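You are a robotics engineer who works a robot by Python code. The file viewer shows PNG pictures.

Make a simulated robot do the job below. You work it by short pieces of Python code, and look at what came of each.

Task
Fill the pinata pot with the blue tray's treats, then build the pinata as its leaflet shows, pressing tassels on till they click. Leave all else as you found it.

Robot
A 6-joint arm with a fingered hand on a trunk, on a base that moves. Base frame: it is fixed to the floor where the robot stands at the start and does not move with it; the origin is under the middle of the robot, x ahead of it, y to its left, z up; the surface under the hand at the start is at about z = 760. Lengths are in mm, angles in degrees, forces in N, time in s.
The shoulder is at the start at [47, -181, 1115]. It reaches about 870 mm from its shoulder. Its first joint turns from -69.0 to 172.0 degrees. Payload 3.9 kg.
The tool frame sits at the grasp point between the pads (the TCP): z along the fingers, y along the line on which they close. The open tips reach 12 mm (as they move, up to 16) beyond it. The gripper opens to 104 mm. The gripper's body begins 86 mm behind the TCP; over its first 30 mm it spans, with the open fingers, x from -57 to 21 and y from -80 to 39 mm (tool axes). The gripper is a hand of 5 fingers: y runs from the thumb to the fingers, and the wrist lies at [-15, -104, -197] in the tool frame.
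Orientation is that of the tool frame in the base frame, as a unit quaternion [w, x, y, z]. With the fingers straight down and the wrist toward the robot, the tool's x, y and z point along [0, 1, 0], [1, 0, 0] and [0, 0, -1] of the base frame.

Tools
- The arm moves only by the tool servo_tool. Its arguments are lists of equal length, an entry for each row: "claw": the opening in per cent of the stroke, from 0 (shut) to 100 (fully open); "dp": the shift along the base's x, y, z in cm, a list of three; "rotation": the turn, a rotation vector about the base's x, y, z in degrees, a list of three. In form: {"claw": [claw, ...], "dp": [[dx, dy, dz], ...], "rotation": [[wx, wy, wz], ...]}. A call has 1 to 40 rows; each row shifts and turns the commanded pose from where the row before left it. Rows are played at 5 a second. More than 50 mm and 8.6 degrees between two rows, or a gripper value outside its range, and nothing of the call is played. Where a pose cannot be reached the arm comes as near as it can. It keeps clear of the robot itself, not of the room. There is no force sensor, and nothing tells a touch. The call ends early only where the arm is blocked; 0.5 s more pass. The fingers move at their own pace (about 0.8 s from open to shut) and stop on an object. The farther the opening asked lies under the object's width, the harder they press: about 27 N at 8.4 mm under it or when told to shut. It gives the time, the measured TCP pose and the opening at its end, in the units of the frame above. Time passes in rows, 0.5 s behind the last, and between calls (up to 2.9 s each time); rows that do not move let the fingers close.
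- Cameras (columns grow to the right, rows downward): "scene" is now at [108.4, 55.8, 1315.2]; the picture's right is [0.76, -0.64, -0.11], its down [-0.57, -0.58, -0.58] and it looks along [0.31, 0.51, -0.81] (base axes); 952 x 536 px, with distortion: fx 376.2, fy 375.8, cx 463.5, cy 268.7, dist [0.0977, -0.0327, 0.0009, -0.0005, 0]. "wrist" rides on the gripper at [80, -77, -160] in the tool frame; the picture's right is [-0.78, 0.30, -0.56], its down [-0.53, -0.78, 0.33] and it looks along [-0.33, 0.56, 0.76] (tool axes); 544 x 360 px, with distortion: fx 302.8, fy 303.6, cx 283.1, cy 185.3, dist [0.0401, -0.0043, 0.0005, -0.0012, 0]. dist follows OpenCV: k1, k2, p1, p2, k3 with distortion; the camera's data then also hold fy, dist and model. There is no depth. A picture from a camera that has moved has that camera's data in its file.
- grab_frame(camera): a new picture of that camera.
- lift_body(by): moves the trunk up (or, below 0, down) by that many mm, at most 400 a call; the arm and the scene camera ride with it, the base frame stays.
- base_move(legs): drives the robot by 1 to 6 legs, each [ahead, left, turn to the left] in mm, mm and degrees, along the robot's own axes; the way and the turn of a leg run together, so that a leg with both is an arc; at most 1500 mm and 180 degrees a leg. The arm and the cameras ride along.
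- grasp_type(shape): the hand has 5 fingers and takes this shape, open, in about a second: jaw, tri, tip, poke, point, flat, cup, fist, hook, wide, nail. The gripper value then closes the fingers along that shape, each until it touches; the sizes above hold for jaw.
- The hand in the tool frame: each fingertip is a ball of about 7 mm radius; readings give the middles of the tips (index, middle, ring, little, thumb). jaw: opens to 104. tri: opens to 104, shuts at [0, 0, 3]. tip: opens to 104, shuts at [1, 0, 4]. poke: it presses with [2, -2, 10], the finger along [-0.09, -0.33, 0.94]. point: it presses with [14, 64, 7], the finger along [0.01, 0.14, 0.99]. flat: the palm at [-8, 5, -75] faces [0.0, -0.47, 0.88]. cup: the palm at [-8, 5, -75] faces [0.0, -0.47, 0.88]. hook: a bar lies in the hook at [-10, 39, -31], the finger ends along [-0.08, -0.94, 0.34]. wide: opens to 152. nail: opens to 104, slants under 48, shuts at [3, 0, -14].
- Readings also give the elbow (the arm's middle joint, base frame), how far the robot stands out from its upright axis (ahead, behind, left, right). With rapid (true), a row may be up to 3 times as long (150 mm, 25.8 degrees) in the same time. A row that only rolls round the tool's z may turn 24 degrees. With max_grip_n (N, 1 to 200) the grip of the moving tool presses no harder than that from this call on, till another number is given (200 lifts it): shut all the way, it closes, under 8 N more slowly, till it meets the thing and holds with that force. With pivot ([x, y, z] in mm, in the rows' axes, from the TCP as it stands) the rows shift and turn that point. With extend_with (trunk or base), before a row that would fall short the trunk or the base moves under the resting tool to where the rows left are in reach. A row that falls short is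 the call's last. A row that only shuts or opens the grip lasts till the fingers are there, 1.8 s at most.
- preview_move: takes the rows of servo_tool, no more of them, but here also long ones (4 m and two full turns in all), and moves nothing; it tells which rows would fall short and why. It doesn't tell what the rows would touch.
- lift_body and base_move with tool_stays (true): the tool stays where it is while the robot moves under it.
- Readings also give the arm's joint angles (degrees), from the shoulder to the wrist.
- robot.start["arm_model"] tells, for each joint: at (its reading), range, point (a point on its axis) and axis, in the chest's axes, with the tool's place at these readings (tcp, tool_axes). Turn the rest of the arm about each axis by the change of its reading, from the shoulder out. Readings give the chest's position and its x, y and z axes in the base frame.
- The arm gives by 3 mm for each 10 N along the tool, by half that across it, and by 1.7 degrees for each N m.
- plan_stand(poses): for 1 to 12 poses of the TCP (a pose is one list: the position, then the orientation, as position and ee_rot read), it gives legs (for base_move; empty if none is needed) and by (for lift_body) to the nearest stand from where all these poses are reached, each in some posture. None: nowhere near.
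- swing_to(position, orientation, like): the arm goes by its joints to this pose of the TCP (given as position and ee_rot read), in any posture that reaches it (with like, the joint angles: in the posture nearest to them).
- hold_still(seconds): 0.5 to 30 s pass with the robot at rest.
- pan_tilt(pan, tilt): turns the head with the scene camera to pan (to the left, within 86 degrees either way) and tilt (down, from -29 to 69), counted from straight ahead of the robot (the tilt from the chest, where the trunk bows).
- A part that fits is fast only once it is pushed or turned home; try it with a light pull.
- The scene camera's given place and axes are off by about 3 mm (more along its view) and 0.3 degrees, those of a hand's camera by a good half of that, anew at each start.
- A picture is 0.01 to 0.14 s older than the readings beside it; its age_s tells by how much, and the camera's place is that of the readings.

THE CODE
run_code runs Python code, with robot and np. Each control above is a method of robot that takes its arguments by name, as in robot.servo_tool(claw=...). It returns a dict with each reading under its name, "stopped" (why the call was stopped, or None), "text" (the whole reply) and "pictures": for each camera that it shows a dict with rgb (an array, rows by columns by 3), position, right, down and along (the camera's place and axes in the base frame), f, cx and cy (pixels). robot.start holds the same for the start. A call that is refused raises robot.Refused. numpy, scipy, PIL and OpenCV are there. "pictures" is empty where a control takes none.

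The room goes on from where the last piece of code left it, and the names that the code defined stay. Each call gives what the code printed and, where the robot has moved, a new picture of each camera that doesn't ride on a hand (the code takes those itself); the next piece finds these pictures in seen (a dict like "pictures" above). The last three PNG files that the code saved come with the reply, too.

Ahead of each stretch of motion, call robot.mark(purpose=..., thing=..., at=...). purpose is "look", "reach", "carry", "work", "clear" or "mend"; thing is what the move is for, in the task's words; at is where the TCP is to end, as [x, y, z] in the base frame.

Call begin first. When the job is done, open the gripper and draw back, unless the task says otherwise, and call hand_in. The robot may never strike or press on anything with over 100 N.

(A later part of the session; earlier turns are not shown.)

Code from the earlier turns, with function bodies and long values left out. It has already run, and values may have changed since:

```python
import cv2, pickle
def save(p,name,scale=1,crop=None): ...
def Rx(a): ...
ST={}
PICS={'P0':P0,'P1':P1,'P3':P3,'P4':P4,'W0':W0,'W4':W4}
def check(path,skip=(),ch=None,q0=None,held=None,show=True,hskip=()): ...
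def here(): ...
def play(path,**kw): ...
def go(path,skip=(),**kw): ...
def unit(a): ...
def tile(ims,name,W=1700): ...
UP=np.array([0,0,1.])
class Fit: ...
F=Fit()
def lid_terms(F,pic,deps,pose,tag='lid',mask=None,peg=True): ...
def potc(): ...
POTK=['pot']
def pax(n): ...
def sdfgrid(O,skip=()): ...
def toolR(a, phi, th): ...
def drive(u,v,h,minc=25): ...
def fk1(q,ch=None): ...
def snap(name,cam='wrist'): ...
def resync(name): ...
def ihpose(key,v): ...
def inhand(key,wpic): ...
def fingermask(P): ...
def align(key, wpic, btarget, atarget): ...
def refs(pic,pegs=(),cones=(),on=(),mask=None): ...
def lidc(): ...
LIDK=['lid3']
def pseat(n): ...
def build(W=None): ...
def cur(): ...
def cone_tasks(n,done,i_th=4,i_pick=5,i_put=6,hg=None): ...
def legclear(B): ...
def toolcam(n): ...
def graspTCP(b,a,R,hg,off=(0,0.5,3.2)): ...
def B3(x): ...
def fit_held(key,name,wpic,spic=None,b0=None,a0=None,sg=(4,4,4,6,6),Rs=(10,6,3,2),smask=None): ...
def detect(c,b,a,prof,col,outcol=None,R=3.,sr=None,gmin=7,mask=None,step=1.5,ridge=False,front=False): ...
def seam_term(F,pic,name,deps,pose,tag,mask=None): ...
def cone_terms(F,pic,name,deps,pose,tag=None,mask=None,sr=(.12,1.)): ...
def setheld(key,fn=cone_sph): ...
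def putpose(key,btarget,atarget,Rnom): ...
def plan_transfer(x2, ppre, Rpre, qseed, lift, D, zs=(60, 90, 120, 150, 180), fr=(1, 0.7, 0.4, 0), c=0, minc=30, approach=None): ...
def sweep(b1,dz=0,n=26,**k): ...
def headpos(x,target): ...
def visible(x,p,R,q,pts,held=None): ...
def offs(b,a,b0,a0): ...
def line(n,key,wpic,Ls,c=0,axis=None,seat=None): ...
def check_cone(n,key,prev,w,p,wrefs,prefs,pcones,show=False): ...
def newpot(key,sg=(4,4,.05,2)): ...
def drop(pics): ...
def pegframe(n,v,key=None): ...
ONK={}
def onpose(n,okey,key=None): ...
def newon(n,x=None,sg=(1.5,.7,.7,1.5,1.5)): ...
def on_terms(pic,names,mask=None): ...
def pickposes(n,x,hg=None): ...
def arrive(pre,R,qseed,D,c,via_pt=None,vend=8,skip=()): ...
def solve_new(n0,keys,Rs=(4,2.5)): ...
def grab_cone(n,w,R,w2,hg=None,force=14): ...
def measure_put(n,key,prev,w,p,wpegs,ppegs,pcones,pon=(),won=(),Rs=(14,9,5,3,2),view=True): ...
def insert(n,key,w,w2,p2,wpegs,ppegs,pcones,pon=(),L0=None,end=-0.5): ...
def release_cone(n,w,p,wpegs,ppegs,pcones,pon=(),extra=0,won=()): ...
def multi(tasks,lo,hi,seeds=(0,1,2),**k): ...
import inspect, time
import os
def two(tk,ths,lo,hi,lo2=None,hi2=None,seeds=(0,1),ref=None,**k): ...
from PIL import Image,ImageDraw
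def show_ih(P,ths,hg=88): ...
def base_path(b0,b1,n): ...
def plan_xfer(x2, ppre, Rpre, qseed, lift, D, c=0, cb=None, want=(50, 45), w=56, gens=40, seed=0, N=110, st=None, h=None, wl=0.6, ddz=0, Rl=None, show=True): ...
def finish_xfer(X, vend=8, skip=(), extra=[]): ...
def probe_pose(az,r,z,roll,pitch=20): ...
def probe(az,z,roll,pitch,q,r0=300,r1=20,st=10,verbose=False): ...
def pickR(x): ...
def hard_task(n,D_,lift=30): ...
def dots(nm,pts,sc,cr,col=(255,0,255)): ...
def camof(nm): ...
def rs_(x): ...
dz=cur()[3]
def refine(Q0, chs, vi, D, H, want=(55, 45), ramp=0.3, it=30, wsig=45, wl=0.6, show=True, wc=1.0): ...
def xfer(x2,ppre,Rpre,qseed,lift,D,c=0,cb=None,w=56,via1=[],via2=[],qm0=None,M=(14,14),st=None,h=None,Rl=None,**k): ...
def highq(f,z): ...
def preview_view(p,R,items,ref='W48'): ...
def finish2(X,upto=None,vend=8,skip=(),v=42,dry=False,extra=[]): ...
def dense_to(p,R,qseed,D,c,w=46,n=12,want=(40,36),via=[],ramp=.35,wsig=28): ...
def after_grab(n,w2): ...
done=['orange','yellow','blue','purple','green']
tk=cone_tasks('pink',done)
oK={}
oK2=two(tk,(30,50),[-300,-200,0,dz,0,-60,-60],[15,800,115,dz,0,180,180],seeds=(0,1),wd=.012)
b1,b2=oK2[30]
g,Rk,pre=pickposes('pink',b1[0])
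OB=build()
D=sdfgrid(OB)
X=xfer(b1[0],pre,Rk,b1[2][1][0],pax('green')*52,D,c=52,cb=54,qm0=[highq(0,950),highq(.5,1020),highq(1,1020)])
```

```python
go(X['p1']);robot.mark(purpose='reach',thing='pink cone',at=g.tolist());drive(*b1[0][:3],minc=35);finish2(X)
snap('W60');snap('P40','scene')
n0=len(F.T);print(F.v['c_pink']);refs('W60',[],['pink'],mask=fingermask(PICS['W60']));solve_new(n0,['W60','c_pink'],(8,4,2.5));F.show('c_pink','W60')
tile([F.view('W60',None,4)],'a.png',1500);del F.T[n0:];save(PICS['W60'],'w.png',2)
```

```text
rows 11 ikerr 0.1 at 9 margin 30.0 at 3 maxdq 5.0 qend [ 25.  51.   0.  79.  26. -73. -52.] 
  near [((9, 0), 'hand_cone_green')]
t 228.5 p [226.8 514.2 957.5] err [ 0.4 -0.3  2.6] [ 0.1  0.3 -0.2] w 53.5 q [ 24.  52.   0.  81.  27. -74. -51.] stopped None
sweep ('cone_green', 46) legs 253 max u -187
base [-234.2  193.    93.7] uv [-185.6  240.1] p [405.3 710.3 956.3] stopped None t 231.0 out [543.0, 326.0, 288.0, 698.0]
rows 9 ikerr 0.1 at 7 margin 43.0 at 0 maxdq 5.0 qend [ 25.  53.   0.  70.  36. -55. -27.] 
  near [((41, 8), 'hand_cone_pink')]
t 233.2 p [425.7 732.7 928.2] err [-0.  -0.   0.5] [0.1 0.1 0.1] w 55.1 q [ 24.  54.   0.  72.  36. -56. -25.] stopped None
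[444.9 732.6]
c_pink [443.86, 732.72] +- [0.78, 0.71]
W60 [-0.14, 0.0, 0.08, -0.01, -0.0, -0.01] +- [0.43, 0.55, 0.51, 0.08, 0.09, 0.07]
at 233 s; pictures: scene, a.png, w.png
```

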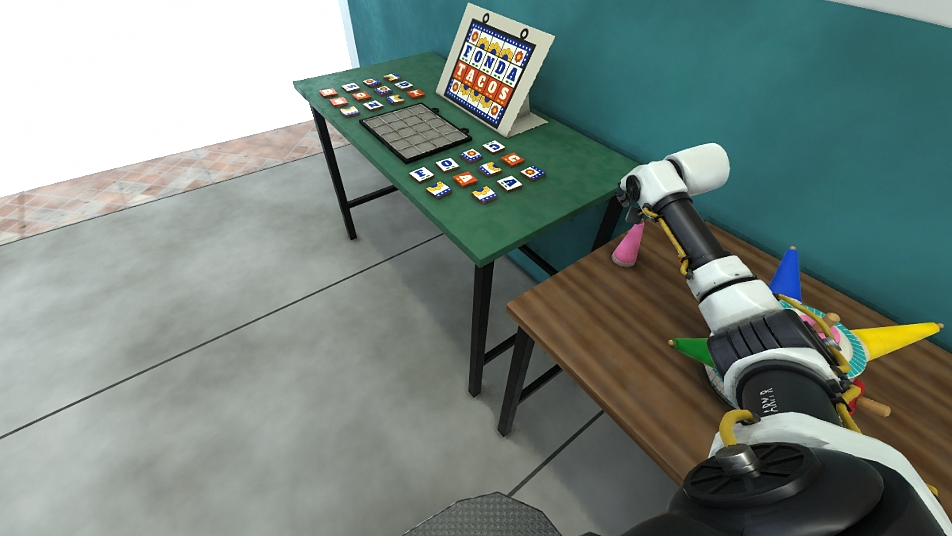

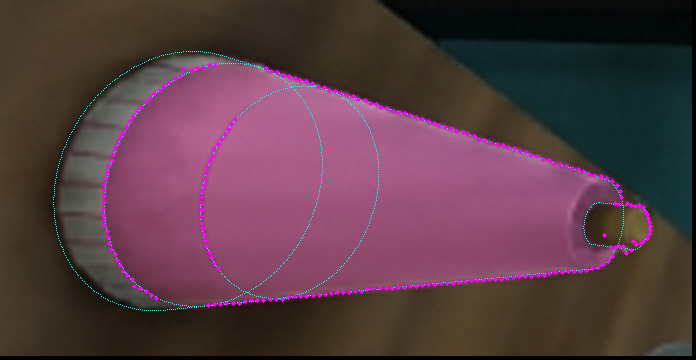

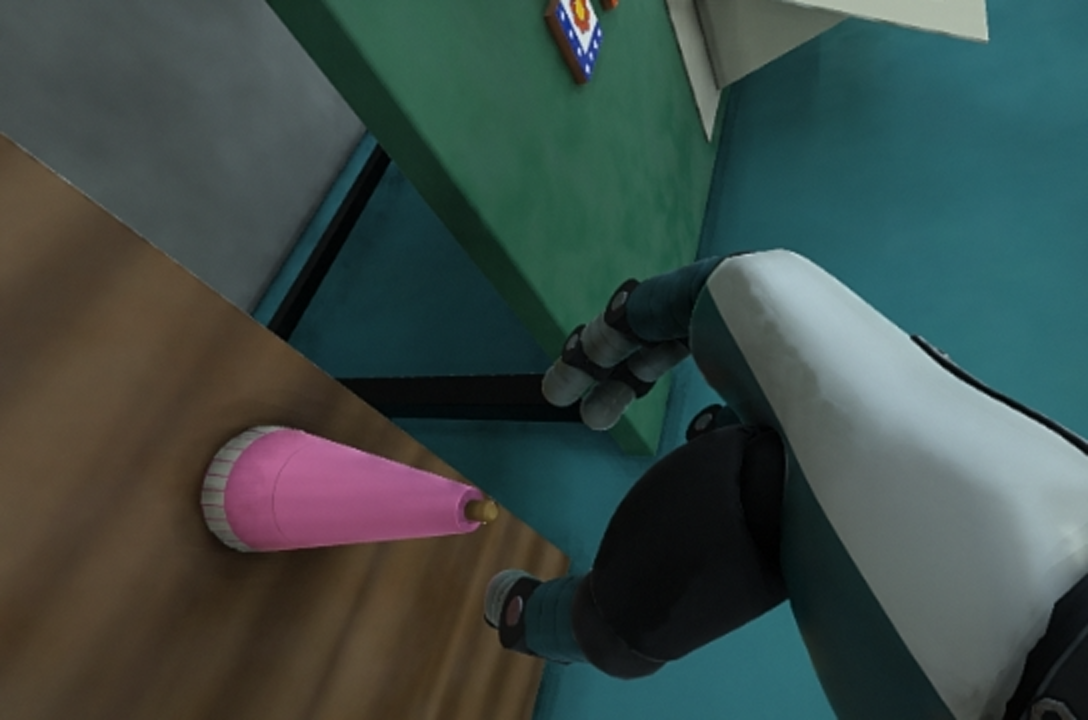

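```python
k=grab_cone('pink','W60',Rk,'W61',force=12);tile([F.view('W61',None,3)],'a.png',1200)
D=sdfgrid(OB);a=UP.copy();ppre,Rpre=putpose(k,pseat('pink')+a*60,a,toolR(a,b2[0][6],30))
X=xfer(b2[0],ppre,Rpre,b2[2][1][0],[0,0,25],D,w=24,qm0=[highq(0,1080),highq(.5,1100),highq(1,1100)])
check(X['p1']);sweep(B3(b2[0]),n=60,state=(*fk1(X['qm']),X['qm'],ST['ch'],ST['b']));print(X['P'].round().astype(int).tolist()[::3])
print(visible(b2[0],ppre,Rpre,X['qp'],[pseat('pink')+a*L for L in (10,33,60,80,110)]))
```

```text
true tcp [426.3 732.5 928.3] cmd [425.7 732.7 927.7] [0.1 0.  0.1]
c_pink [444.7, 732.63] +- [0.27, 0.31]
W60 [0.05, 0.42, 0.2, 0.03, -0.04, -0.01] +- [0.35, 0.34, 0.45, 0.07, 0.07, 0.07]
rows 7 ikerr 0.1 at 5 margin 39.0 at 5 maxdq 4.0 qend [ 30.  47.   0.  53.  35. -45. -37.] 
  near []
t 236.2 p [441.7 734.4 851.6] err [-1.2 -0.2 -0.8] [-0.1 -0.1  0.2] w 20.9 q [ 28.  48.   0.  56.  35. -45. -35.] stopped None
[[9.4, 14.0, 4.2], [-8.5, 14.9, 3.5], [-26.0, -7.0, -58.3], [-35.9, -8.9, -63.5], [0.6, -20.9, 3.0]]
ih_W61 base [43.4 -2.1 78.6] tilt 30.4 -0.1 axis at pads [-0.6 -2.2  3.6] sd [0.28, 0.3, 1.08, 0.29, 0.53]
[443.8 732.4 761.8] [ 0.3  0.  57.3] stood at [444.7 732.6]
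cost 501 len 626 direct 416 margin 35.0 sig 66.0
  arm  [63, 70, 81, 90, 90, 90, 90, 90, 90, 90, 90, 90, 90, 90, 90, 90, 90, 90, 90, 90, 90, 90, 90, 90, 90, 90, 90, 90, 90, 90, 90, 90, 90, 90, 90, 90, 90, 90, 90, 90]
  hand [16, 32, 49, 66, 81, 83, 88, 95, 104, 111, 111, 111, 111, 111, 111, 111, 93, 78, 70, 69, 74, 81, 82, 70, 47, 29, 21, 21, 21, 20, 20, 20, 19, 19, 18, 18, 18, 17, 17, 16]
  ql [ 29.  49.   0.  57.  36. -48. -35.] qm [ 37.  59.   0.  88.  40. -78. -25.] qp [ 36.  59.   0.  90.  41. -80. -24.] 
  mid [ 361.6  744.9 1098.4] after [ 452.2  383.1 1098.4]
rows 10 ikerr 0.1 at 9 margin 37.0 at 9 maxdq 6.0 qend [ 37.  59.   0.  88.  40. -78. -25.] 
  near [((-2, 0), 'held_table')]
sweep ('peg_pink', 21) legs 252 max u -186
[[443, 735, 877], [428, 742, 928], [410, 747, 979], [390, 748, 1030], [369, 746, 1081], [385, 692, 1098], [414, 610, 1098], [435, 526, 1098], [448, 441, 1098], [451, 383, 1099], [448, 382, 1099], [445, 382, 1098], [442, 382, 1097], [439, 381, 1096]]
[61, 56, 48, 35, 17]
at 236 s; pictures: scene, a.png
```

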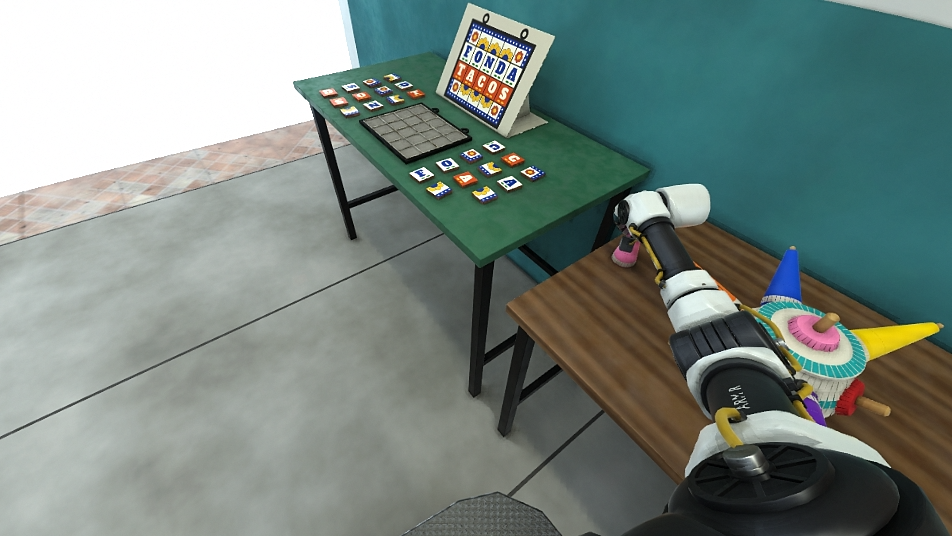

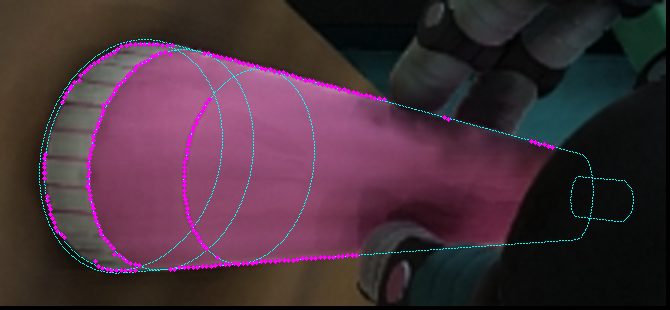

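```python
robot.mark(purpose='carry',thing='pink cone',at=ppre.tolist())
go(X['p1']);drive(*b2[0][:3],minc=18)
snap('W62');snap('P41','scene')
F.par('lid5',F.v['lid4'],(3,3,.3));LIDK[0]='lid5';n0=len(F.T)
lid_terms(F,'P41',['lid5'],lambda v:(v['lid5'],UP));lid_terms(F,'W62',['lid5'],lambda v:(v['lid5'],UP),mask=fingermask(PICS['W62']),peg=False)
refs('P41',['red']);on_terms('P41',['purple','green','yellow','orange']);on_terms('W62',['green','purple','orange'],fingermask(PICS['W62']))
solve_new(n0,['lid5','W62','P41'],(5,3));fit_held('ih_W62','pink','W62','P41',*ihpose(k,F.v),sg=(6,6,6,8,8));F.detect(2.5,F.T[n0:]);F.solve(2);F.show('W62','P41',POTK[0],'lid5',*ONK.values());setheld('ih_W62')
print(offs(*inhand('ih_W62','W62')(F.v),pseat('pink'),UP))
tile([F.view('W62',None,3),F.view('P41',None,5)],'a.png',1700)
```

```text
rows 10 ikerr 0.1 at 9 margin 37.0 at 9 maxdq 6.0 qend [ 37.  59.   0.  88.  40. -78. -25.] 
  near [((-2, 0), 'held_table')]
t 238.8 p [ 360.8  744.2 1098.7] err [-0.8 -0.7  0.3] [-0.3 -0.1 -0.2] w 17.9 q [ 36.  59.   0.  89.  40. -79. -24.] stopped None
sweep ('peg_pink', 21) legs 252 max u -186
base [-313.2  104.5   71.1] uv [-282.3  171.3] p [ 446.3  379.2 1100.9] stopped None t 240.2 out [560.0, 300.0, 285.0, 654.0]
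ih_W62 base [38.3 -3.5 81.9] tilt 27.2 0.3 axis at pads [-1.7 -3.1  4.1] sd [0.35, 0.3, 1.05, 0.3, 0.57]
W62 [0.0, -0.58, 0.15, -0.1, 0.02, 0.0] +- [0.45, 0.47, 0.5, 0.08, 0.07, 0.08]
P41 [-0.37, -0.2, 0.34, -0.1, 0.27, 0.13] +- [0.5, 0.49, 0.52, 0.04, 0.04, 0.06]
pot_W59 [437.36, 377.79, 829.61, 221.95] +- [0.5, 0.49, 0.05, 0.08]
lid5 [440.66, 375.53, 928.12] +- [0.55, 0.52, 0.27]
on_orange0 [2.33, 0.43, -0.99, -0.01, 0.16] +- [0.2, 0.25, 0.23, 0.18, 0.2]
on_yellow0 [2.28, -0.47, -0.5, 0.02, -0.25] +- [0.25, 0.2, 0.43, 0.15, 0.33]
on_blue0 [1.72, 0.15, -0.62, -0.18, -0.43] +- [0.5, 0.25, 0.51, 0.14, 0.27]
on_purple0 [2.17, 0.87, -0.51, -0.55, -0.79] +- [0.55, 0.31, 0.23, 0.19, 0.17]
on_green0 [2.24, 0.72, -0.94, -1.39, 0.51] +- [0.66, 0.44, 0.21, 0.39, 0.19]
along 64.4 side 1.9 vert 14.4 | tilt side -0.6 vert -3.9
at 240 s; pictures: scene
```

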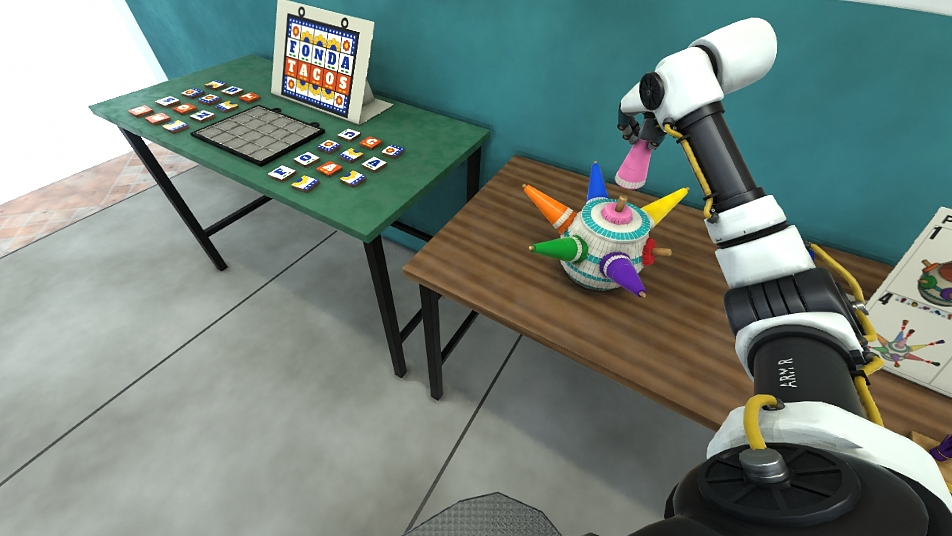

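```python
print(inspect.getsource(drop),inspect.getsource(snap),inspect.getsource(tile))
print(PICS['P41']['age_s'],PICS['W62']['age_s'])
snap('W63');snap('P42','scene')
for x,y in (('P41','P42'),('W62','W63')):
    print(PICS[x]['position'],PICS[y]['position'],(PICS[x]['along']-PICS[y]['along'])*57.3, cv2.phaseCorrelate(PICS[x]['rgb'][:,:,1].astype('f4'),PICS[y]['rgb'][:,:,1].astype('f4')))
print(PICS['W62']['tcp'][0],PICS['W63']['tcp'][0])
```

```text
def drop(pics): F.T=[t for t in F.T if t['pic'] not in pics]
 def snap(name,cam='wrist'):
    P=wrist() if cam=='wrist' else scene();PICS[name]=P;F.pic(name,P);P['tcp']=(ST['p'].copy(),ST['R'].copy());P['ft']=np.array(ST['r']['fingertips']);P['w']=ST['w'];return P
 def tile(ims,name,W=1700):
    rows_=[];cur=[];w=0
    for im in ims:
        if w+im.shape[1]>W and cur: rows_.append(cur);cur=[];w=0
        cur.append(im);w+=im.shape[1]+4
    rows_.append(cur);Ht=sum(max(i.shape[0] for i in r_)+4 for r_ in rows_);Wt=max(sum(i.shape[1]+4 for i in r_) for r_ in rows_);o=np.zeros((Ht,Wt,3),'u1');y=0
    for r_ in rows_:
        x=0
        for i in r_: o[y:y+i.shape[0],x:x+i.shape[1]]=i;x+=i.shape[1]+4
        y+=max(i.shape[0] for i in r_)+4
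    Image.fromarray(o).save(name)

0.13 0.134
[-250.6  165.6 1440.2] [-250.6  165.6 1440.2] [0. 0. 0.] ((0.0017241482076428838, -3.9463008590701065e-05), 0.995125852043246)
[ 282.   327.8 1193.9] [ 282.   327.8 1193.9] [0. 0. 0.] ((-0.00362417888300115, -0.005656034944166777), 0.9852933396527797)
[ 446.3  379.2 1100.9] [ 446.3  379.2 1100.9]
at 240 s; pictures: none, as the robot has not moved
```

```python
tile([F.view('W62',None,3),F.view('P41',None,6)],'b.png',1700);print(F.p0['P41'] if hasattr(F,'p0') else vars(F).keys())
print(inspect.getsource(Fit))
```

```text
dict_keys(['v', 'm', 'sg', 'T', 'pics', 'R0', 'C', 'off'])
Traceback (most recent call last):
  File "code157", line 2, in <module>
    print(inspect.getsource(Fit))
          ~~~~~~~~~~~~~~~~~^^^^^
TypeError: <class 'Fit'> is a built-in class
at 240 s; pictures: none, as the robot has not moved
```

View b.png

```text
The path b.png is not an absolute path, it should start with `/`. Maybe you meant /b.png?
```

```python
print(os.getcwd(),[(f,os.path.getsize(f),round(time.time()-os.path.getmtime(f))) for f in os.listdir('.') if f.endswith('.png')], Image.open('b.png').size)
```

```text
/workdir/runs/start0 [('a.png', 1756248, 42), ('c.png', 1963798, 2126), ('s.png', 2047389, 2137), ('w.png', 593950, 112), ('w0.png', 261199, 5864), ('b.png', 2036978, 11)] (1150, 2306)
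at 240 s; pictures: none, as the robot has not moved
```

View /workdir/runs/start0/b.png

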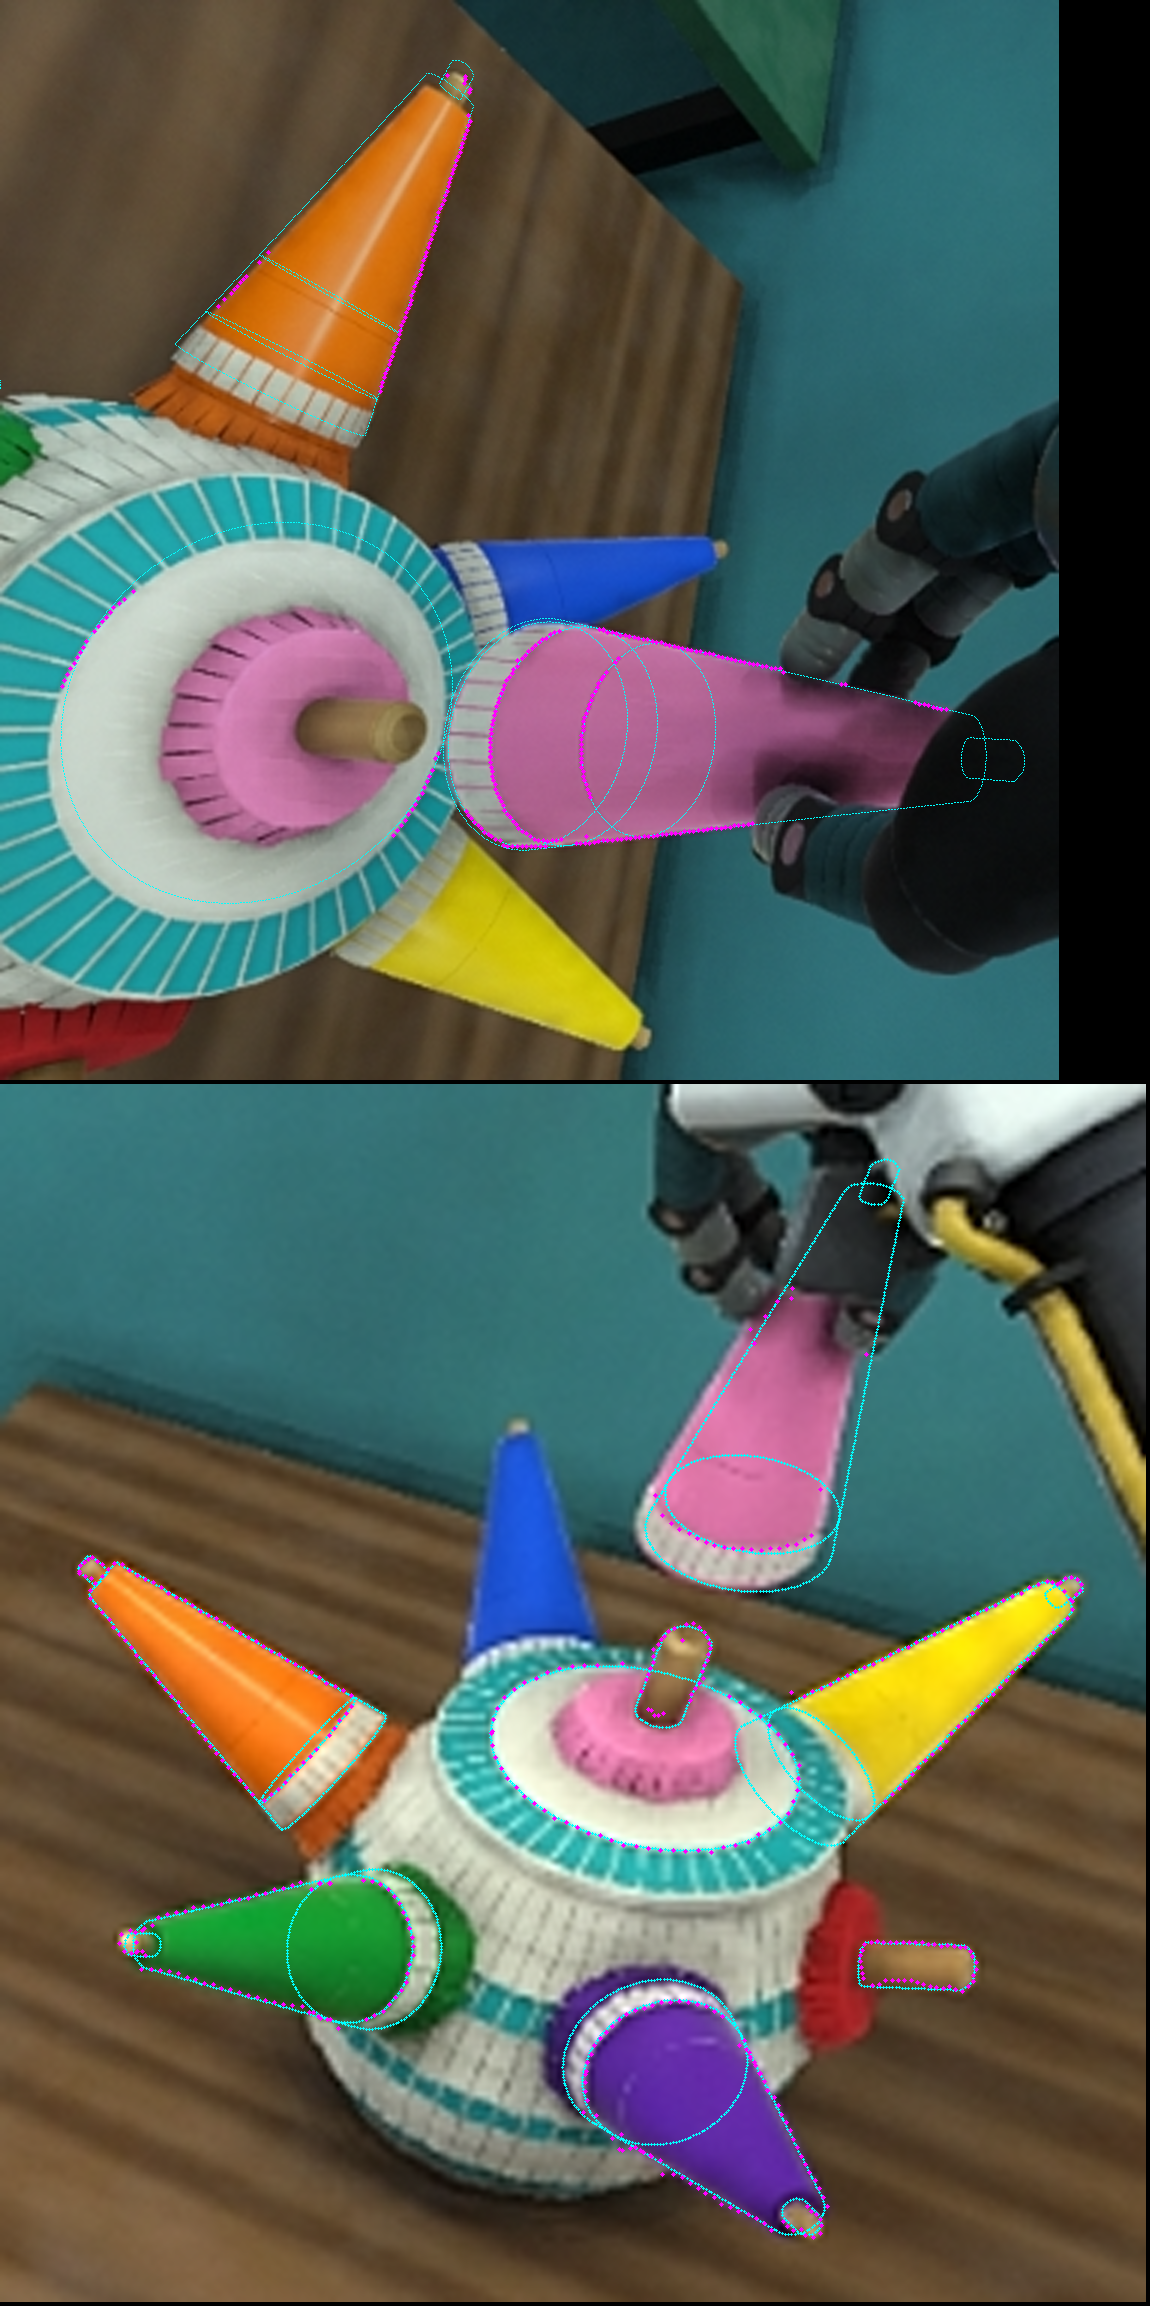

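```python
drop(['P41','W62']);F.v['W62'][:]=0;F.v['lid5']=F.v['lid4'].copy();F.solve(3);F.show(POTK[0],*ONK.values())
fit_held('ih_W62','pink','W62',None,*ihpose('ih_W62',F.v),sg=(3,3,3,4,4),Rs=(3,2))
resync('W62');go(line('pink','ih_W62','W62',[60,52,47,46]),('peg_pink',))
snap('W63');snap('P42','scene');n0=len(F.T)
lid_terms(F,'P42',['lid5'],lambda v:(v['lid5'],UP));lid_terms(F,'W63',['lid5'],lambda v:(v['lid5'],UP),mask=fingermask(PICS['W63']),peg=False)
refs('P42',['red']);on_terms('P42',['purple','green','yellow','orange']);on_terms('W63',['orange','yellow'],fingermask(PICS['W63']))
solve_new(n0,['lid5','W63','P42'],(8,5,3));fit_held('ih_W63','pink','W63','P42',*ihpose('ih_W62',F.v),sg=(6,6,6,8,8),Rs=(6,4,2));F.detect(2.5,F.T[n0:]);F.solve(2);F.show('W63','P42',POTK[0],'lid5',*ONK.values());setheld('ih_W63')
print(offs(*inhand('ih_W63','W63')(F.v),pseat('pink'),UP))
tile([F.view('W63',None,2.5),F.view('P42',None,5)],'a.png',2000)
```

```text
pot_W59 [437.11, 379.07, 829.61, 222.11] +- [0.62, 0.59, 0.05, 0.1]
on_orange0 [2.34, 0.47, -0.97, -0.09, 0.17] +- [0.21, 0.27, 0.23, 0.21, 0.21]
on_yellow0 [2.28, -0.51, -0.47, 0.03, -0.26] +- [0.25, 0.21, 0.43, 0.15, 0.33]
on_blue0 [1.76, 0.16, -0.61, -0.17, -0.44] +- [0.5, 0.25, 0.51, 0.14, 0.27]
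on_purple0 [2.09, 0.83, -0.53, -0.51, -0.76] +- [0.6, 0.33, 0.24, 0.21, 0.18]
on_green0 [2.89, 0.63, -0.87, -2.0, 0.59] +- [0.76, 0.5, 0.22, 0.55, 0.21]
ih_W62 base [38.2 -3.4 82.3] tilt 27.2 0.3 axis at pads [-1.9 -2.9  4.2] sd [0.35, 0.3, 1.08, 0.29, 0.57]
true tcp [ 446.3  379.2 1100.9] cmd [ 446.3  379.2 1100.9] [0. 0. 0.]
rows 4 ikerr 0.1 at 1 margin 33.0 at 0 maxdq 4.0 qend [ 37.  57.   0.  86.  42. -80. -24.] 
  near [((37, 3), 'held_lid')]
t 241.3 p [ 439.1  385.5 1079.4] err [ 1.4  3.3 -3.3] [-0.3 -0.1 -0. ] w 17.9 q [ 36.  58.   0.  88.  42. -80. -23.] stopped None
ih_W63 base [38.5 -2.9 82.5] tilt 27.8 0.5 axis at pads [-2.5 -2.1  4.5] sd [0.33, 0.28, 0.91, 0.3, 0.56]
W63 [0.43, -0.07, -0.43, -0.03, -0.0, 0.0] +- [0.4, 0.41, 0.4, 0.06, 0.07, 0.06]
P42 [0.01, 0.15, 0.04, 0.01, 0.0, 0.0] +- [0.49, 0.49, 0.51, 0.04, 0.04, 0.05]
pot_W59 [437.3, 379.13, 829.6, 222.1] +- [0.47, 0.45, 0.05, 0.08]
lid5 [440.33, 377.26, 928.14] +- [0.49, 0.44, 0.27]
on_orange0 [2.27, 0.61, -1.06, -0.11, 0.16] +- [0.19, 0.23, 0.22, 0.15, 0.18]
on_yellow0 [2.24, -0.56, -0.58, 0.08, -0.16] +- [0.22, 0.18, 0.38, 0.12, 0.27]
on_blue0 [1.78, 0.17, -0.58, -0.17, -0.41] +- [0.49, 0.25, 0.51, 0.14, 0.26]
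on_purple0 [2.24, 0.83, -0.51, -0.45, -0.75] +- [0.55, 0.31, 0.22, 0.19, 0.17]
on_green0 [2.14, 0.8, -0.91, -1.34, 0.49] +- [0.66, 0.44, 0.21, 0.39, 0.19]
along 42.8 side 4.9 vert 1.8 | tilt side 0.4 vert 0.5
at 241 s; pictures: scene, a.png
```

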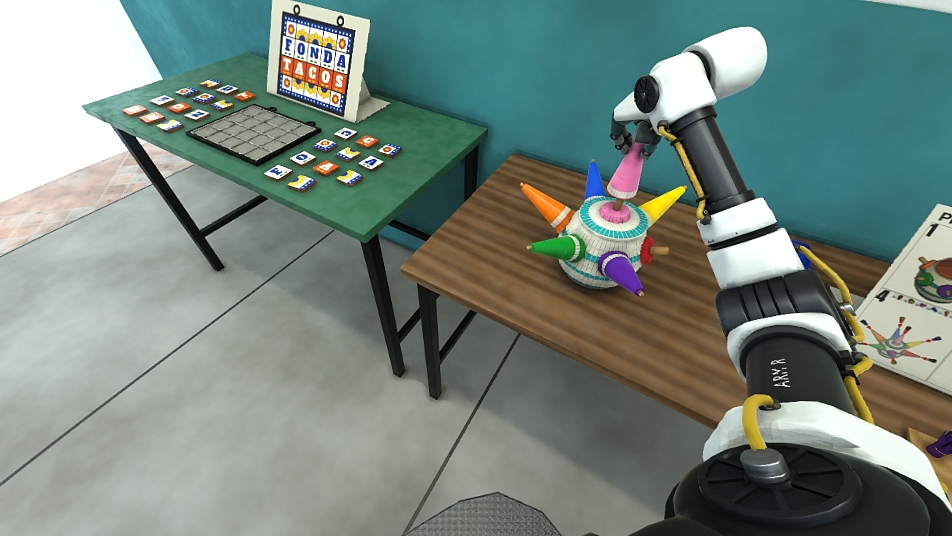

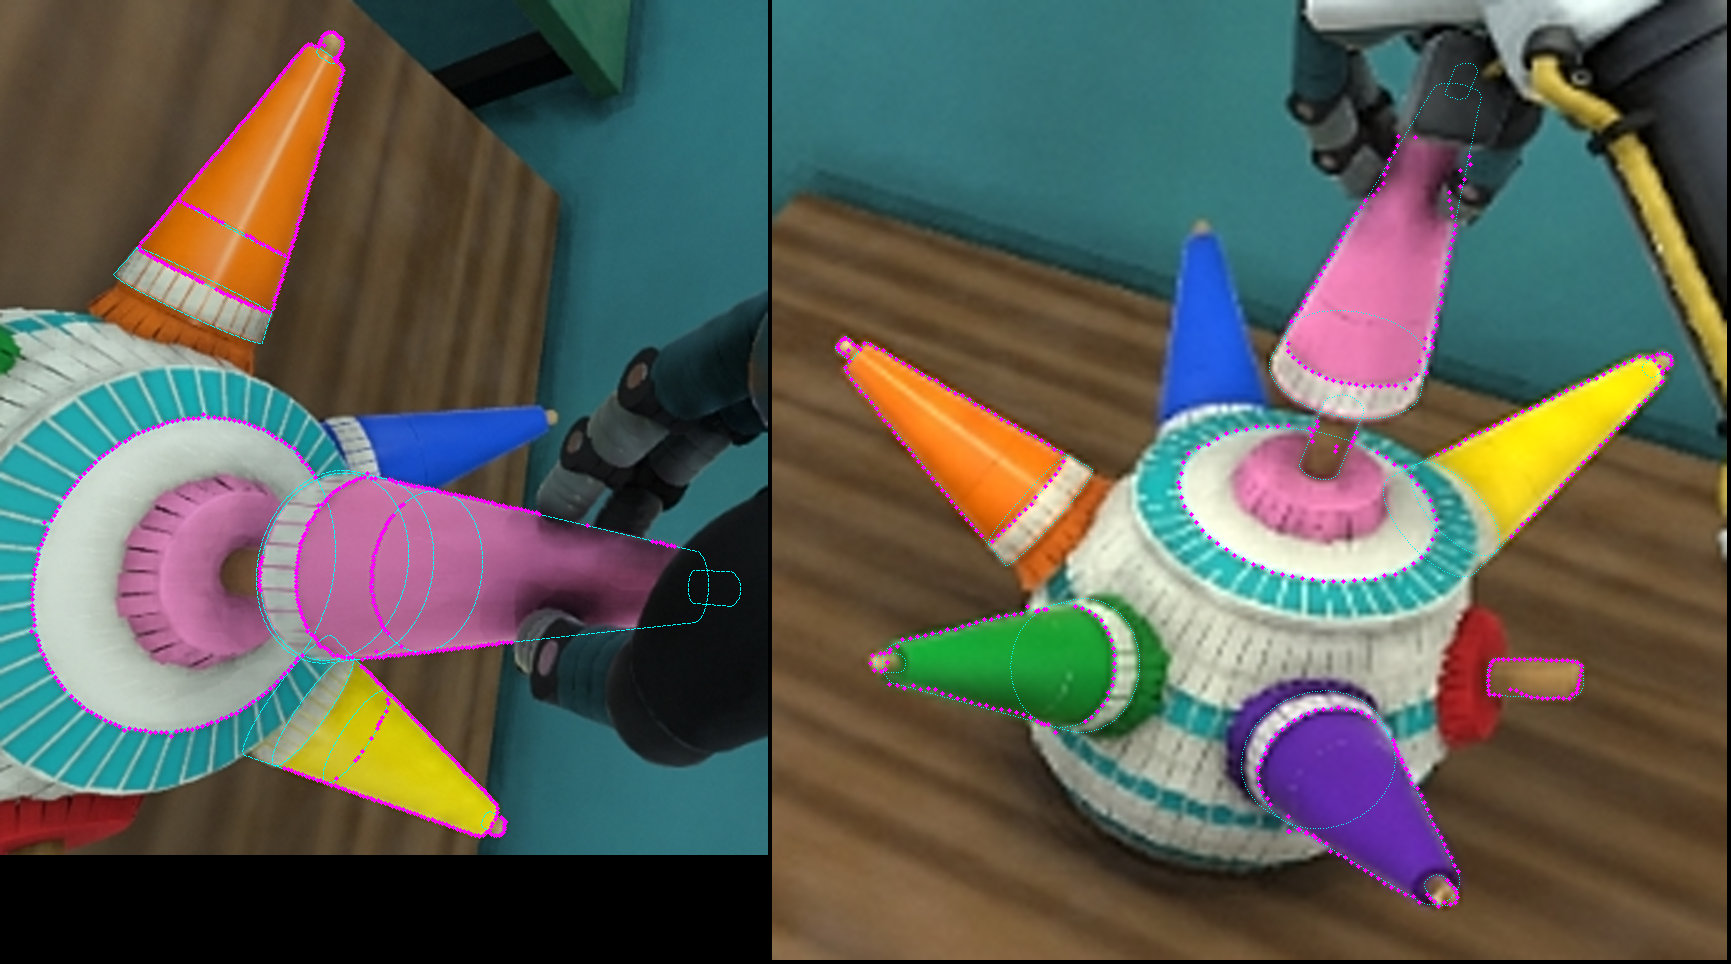

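```python
resync('W63');dv=np.r_[(potc()-lidc())[:2],0]*1.15
pth=[(*align('ih_W63','W63',pseat('pink')+UP*L+dv*f_,UP),0) for L,f_ in ((41,0),(39,0),(36,0),(32,0),(27,0),(21,.1),(15,.45),(9,.85),(4,1),(0,1))]
robot.mark(purpose='work',thing='pink cone',at=pth[-1][0].tolist());go(pth,('peg_pink','lid','pot','rim'))
snap('W64');snap('P43','scene');F.par('lid6',lidc()+dv*.8,(3,3,.3));LIDK[0]='lid6';n0=len(F.T)
lid_terms(F,'P43',['lid6'],lambda v:(v['lid6'],UP),peg=False);lid_terms(F,'W64',['lid6'],lambda v:(v['lid6'],UP),mask=fingermask(PICS['W64']),peg=False)
refs('P43',['red']);on_terms('P43',['purple','green','yellow','orange']);on_terms('W64',['orange'],fingermask(PICS['W64']))
solve_new(n0,['lid6','W64','P43'],(6,4,3));fit_held('ih_W64','pink','W64','P43',*ihpose('ih_W63',F.v),sg=(6,6,6,8,8),Rs=(6,4,2));F.detect(2.5,F.T[n0:]);F.solve(2);F.show('W64','P43',POTK[0],'lid6')
print(offs(*inhand('ih_W64','W64')(F.v),pseat('pink'),UP))
tile([F.view('W64',None,2.5),F.view('P43',None,5)],'a.png',2000)
```

```text
true tcp [ 438.9  385.6 1080. ] cmd [ 437.7  382.2 1082.7] [-0.3 -0.1  0. ]
rows 10 ikerr 0.1 at 6 margin 37.0 at 0 maxdq 4.0 qend [ 26.  61.   0.  90.  44. -72. -19.] 
  near []
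t 243.8 p [ 433.5  382.1 1040. ] err [ 0.6 -0.2  2.8] [-0.1 -0.1 -0.1] w 18.5 q [ 26.  61.   0.  91.  44. -72. -18.] stopped None
ih_W64 base [37.7 -2.8 83. ] tilt 27.2 0.9 axis at pads [-2.6 -1.3  4.5] sd [0.41, 0.36, 1.06, 0.32, 0.61]
W64 [0.22, 0.79, -0.42, 0.1, 0.01, 0.02] +- [0.39, 0.4, 0.42, 0.07, 0.07, 0.07]
P43 [-0.06, 0.09, 0.08, -0.0, 0.03, -0.0] +- [0.5, 0.49, 0.51, 0.04, 0.04, 0.05]
pot_W59 [437.19, 379.62, 829.6, 222.13] +- [0.41, 0.39, 0.05, 0.07]
lid6 [440.03, 377.84, 928.2] +- [0.49, 0.4, 0.28]
along 3.1 side -0.0 vert -1.3 | tilt side 0.6 vert -0.6
at 244 s; pictures: scene, a.png
```

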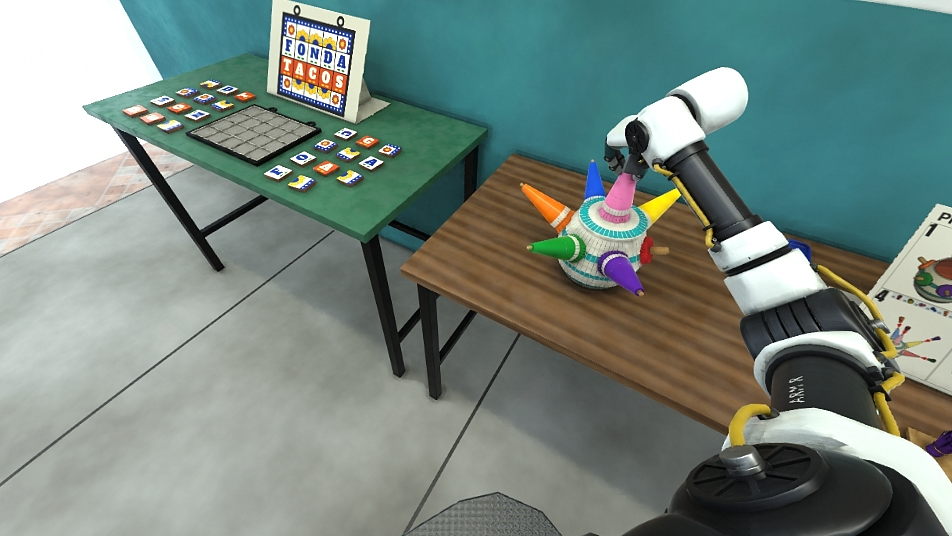

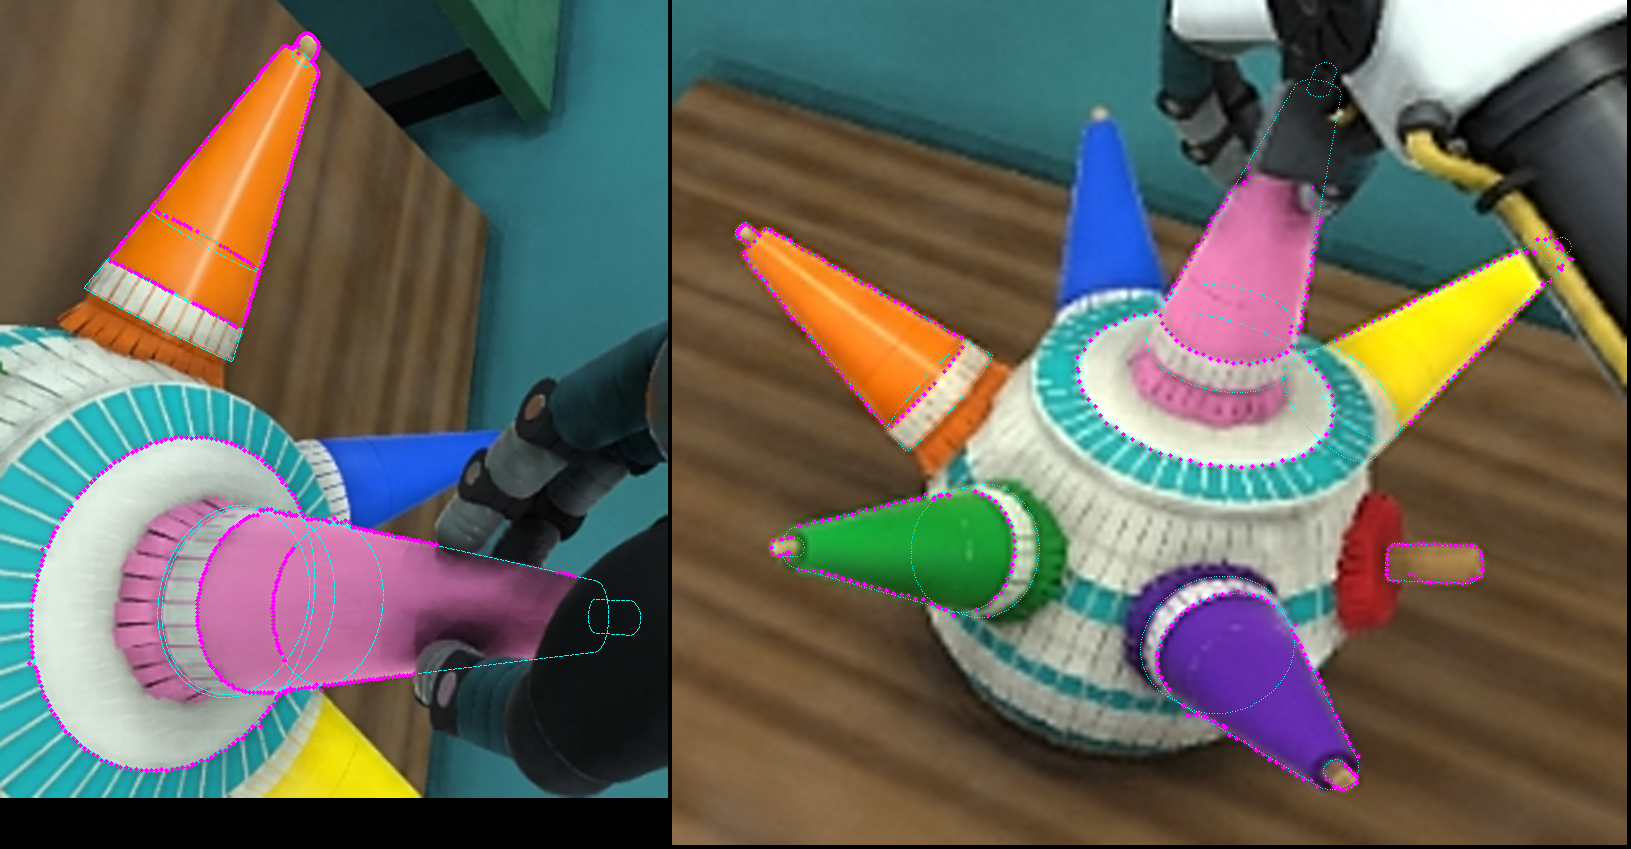

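```python
dv=unit(np.r_[(potc()-lidc())[:2],0]);h=here();robot.mark(purpose='work',thing='pinata lid',at=(h[0]+dv*5+UP*3).tolist())
play([(h[0]+dv*2.5+UP*3,h[1],0),(h[0]+dv*5+UP*3,h[1],0)])
snap('W65');snap('P44','scene');F.par('lid7',lidc()+dv*2,(3,3,.3));LIDK[0]='lid7';n0=len(F.T)
lid_terms(F,'P44',['lid7'],lambda v:(v['lid7'],UP),peg=False);lid_terms(F,'W65',['lid7'],lambda v:(v['lid7'],UP),mask=fingermask(PICS['W65']),peg=False)
refs('P44',['red']);on_terms('P44',['purple','green','orange']);on_terms('W65',['orange'],fingermask(PICS['W65']))
solve_new(n0,['lid7','W65','P44'],(6,4,3));fit_held('ih_W65','pink','W65','P44',*ihpose('ih_W64',F.v),sg=(6,6,6,8,8),Rs=(6,4,2));F.detect(2.5,F.T[n0:]);F.solve(2);F.show('W65','P44',POTK[0],'lid7')
print(offs(*inhand('ih_W65','W65')(F.v),pseat('pink'),UP))
tile([F.view('W65',None,2.5),F.view('P44',None,5)],'a.png',2000)
```

```text
t 244.7 p [ 429.5  385.1 1040.2] err [0.8 0.2 0. ] [-0.1  0.2 -0.1] w 18.9 q [ 26.  60.   0.  92.  43. -73. -18.] stopped None
ih_W65 base [36.3 -5.3 82.1] tilt 26.1 0.9 axis at pads [-1.9 -3.9  4. ] sd [0.4, 0.36, 1.07, 0.31, 0.59]
W65 [0.05, -0.16, 0.33, -0.0, -0.02, -0.02] +- [0.39, 0.39, 0.42, 0.07, 0.07, 0.07]
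P44 [0.02, 0.08, 0.07, -0.0, 0.02, -0.02] +- [0.5, 0.49, 0.51, 0.04, 0.04, 0.05]
pot_W59 [437.17, 379.48, 829.6, 222.14] +- [0.38, 0.35, 0.05, 0.06]
lid7 [436.06, 379.99, 928.28] +- [0.47, 0.38, 0.27]
along 4.1 side -0.3 vert -1.4 | tilt side 0.8 vert -1.4
at 245 s; pictures: scene, a.png
```

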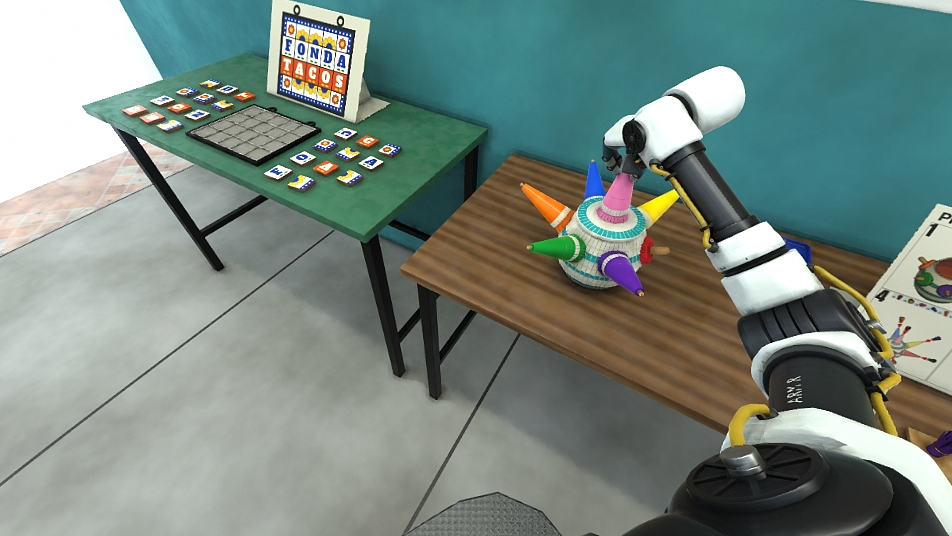

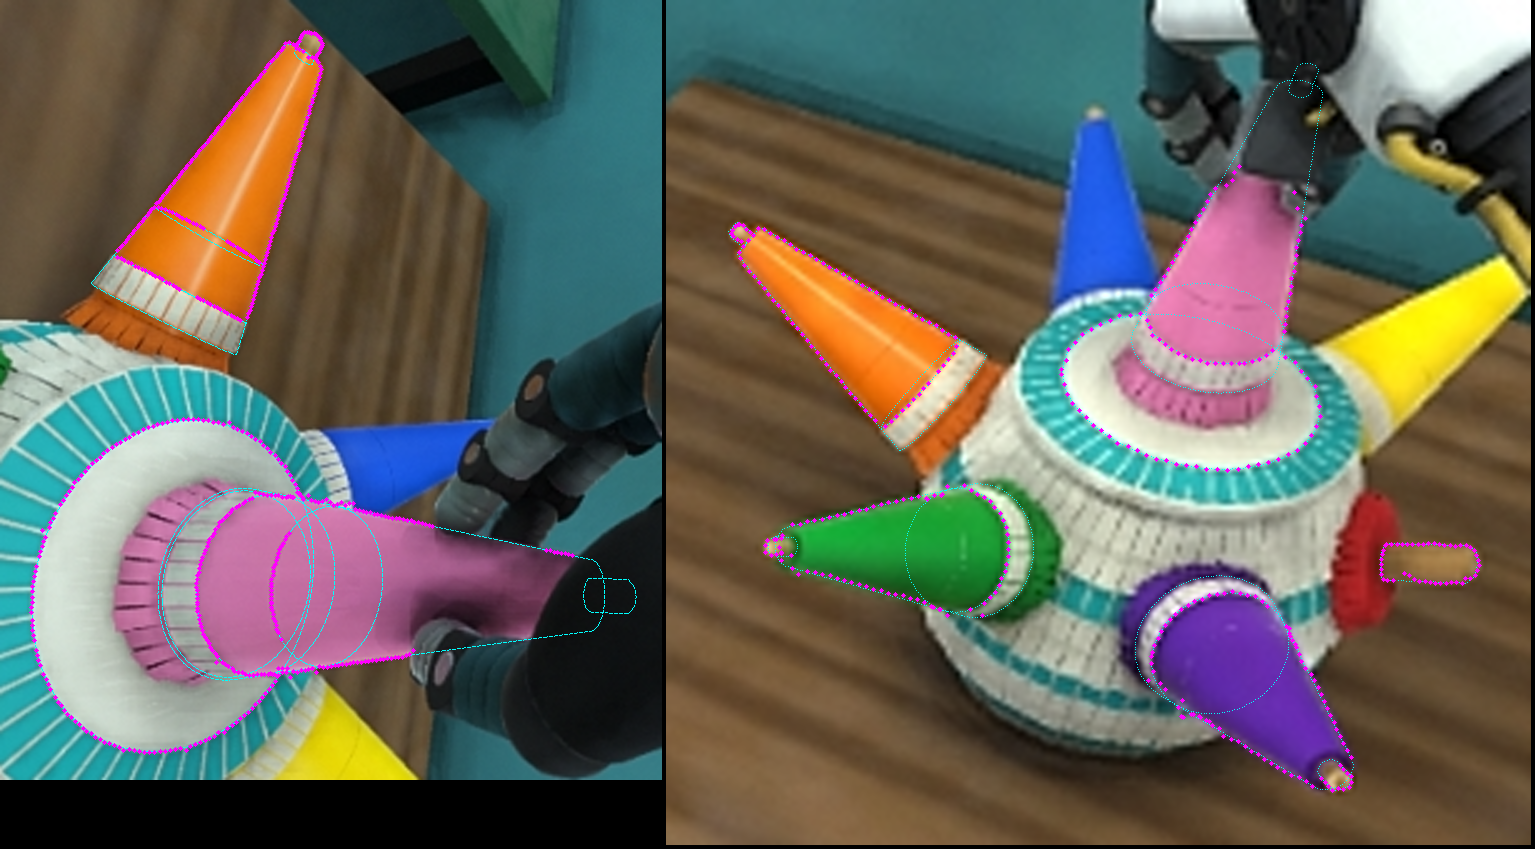

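```python
h=here();robot.mark(purpose='work',thing='pink cone',at=(h[0]-UP*3.5).tolist());play([(h[0]-UP*3.5-dv*1.0,h[1],0)])
release_cone('pink','W66','P45',[],['red'],[],['green','purple','orange'],extra=0,won=['orange'])
F.par('lid8',lidc(),(2,2,.3));LIDK[0]='lid8';n0=len(F.T)
lid_terms(F,'P45',['lid8'],lambda v:(v['lid8'],UP),peg=False);lid_terms(F,'W66',['lid8'],lambda v:(v['lid8'],UP),mask=fingermask(PICS['W66']),peg=False);solve_new(n0,['lid8'],(4,3));F.solve(1);F.show('lid8',POTK[0],*ONK.values())
done=['orange','yellow','blue','purple','green','pink'];OB=build()
```

```text
t 245.4 p [ 430.9  384.3 1039. ] err [ 1.4 -0.1  2.3] [-0.   0.1 -0.1] w 19.5 q [ 26.  61.   0.  92.  43. -73. -18.] stopped None
t 247.0 p [ 430.6  384.1 1039.4] err [ 1.1 -0.3  2.7] [ 0.1 -0.  -0. ] w 52.1 q [ 26.  61.   0.  92.  43. -72. -18.] stopped None
on_pink0 [2.98, 0.02, -0.18, 0.78, 1.04] +- [0.74, 0.47, 0.56, 0.21, 0.59]
pot_W66 [437.34, 379.31, 829.6, 222.16] +- [0.56, 0.5, 0.05, 0.1]
lid8 [436.26, 379.91, 928.34] +- [0.55, 0.45, 0.28]
pot_W66 [437.32, 379.28, 829.6, 222.17] +- [0.53, 0.49, 0.05, 0.1]
on_orange0 [2.37, 0.75, -1.2, -0.24, 0.32] +- [0.18, 0.21, 0.2, 0.11, 0.15]
on_yellow0 [2.28, -0.57, -0.59, 0.09, -0.09] +- [0.22, 0.18, 0.37, 0.12, 0.27]
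on_blue0 [1.81, 0.14, -0.54, -0.16, -0.35] +- [0.49, 0.25, 0.51, 0.14, 0.26]
on_purple0 [2.34, 0.83, -0.53, -0.39, -0.75] +- [0.5, 0.27, 0.21, 0.15, 0.15]
on_green0 [1.12, 1.1, -1.02, -0.59, 0.47] +- [0.56, 0.37, 0.21, 0.27, 0.17]
on_pink0 [2.95, 0.02, -0.18, 0.78, 1.03] +- [0.73, 0.47, 0.56, 0.21, 0.59]
at 247 s; pictures: scene, a.png
```

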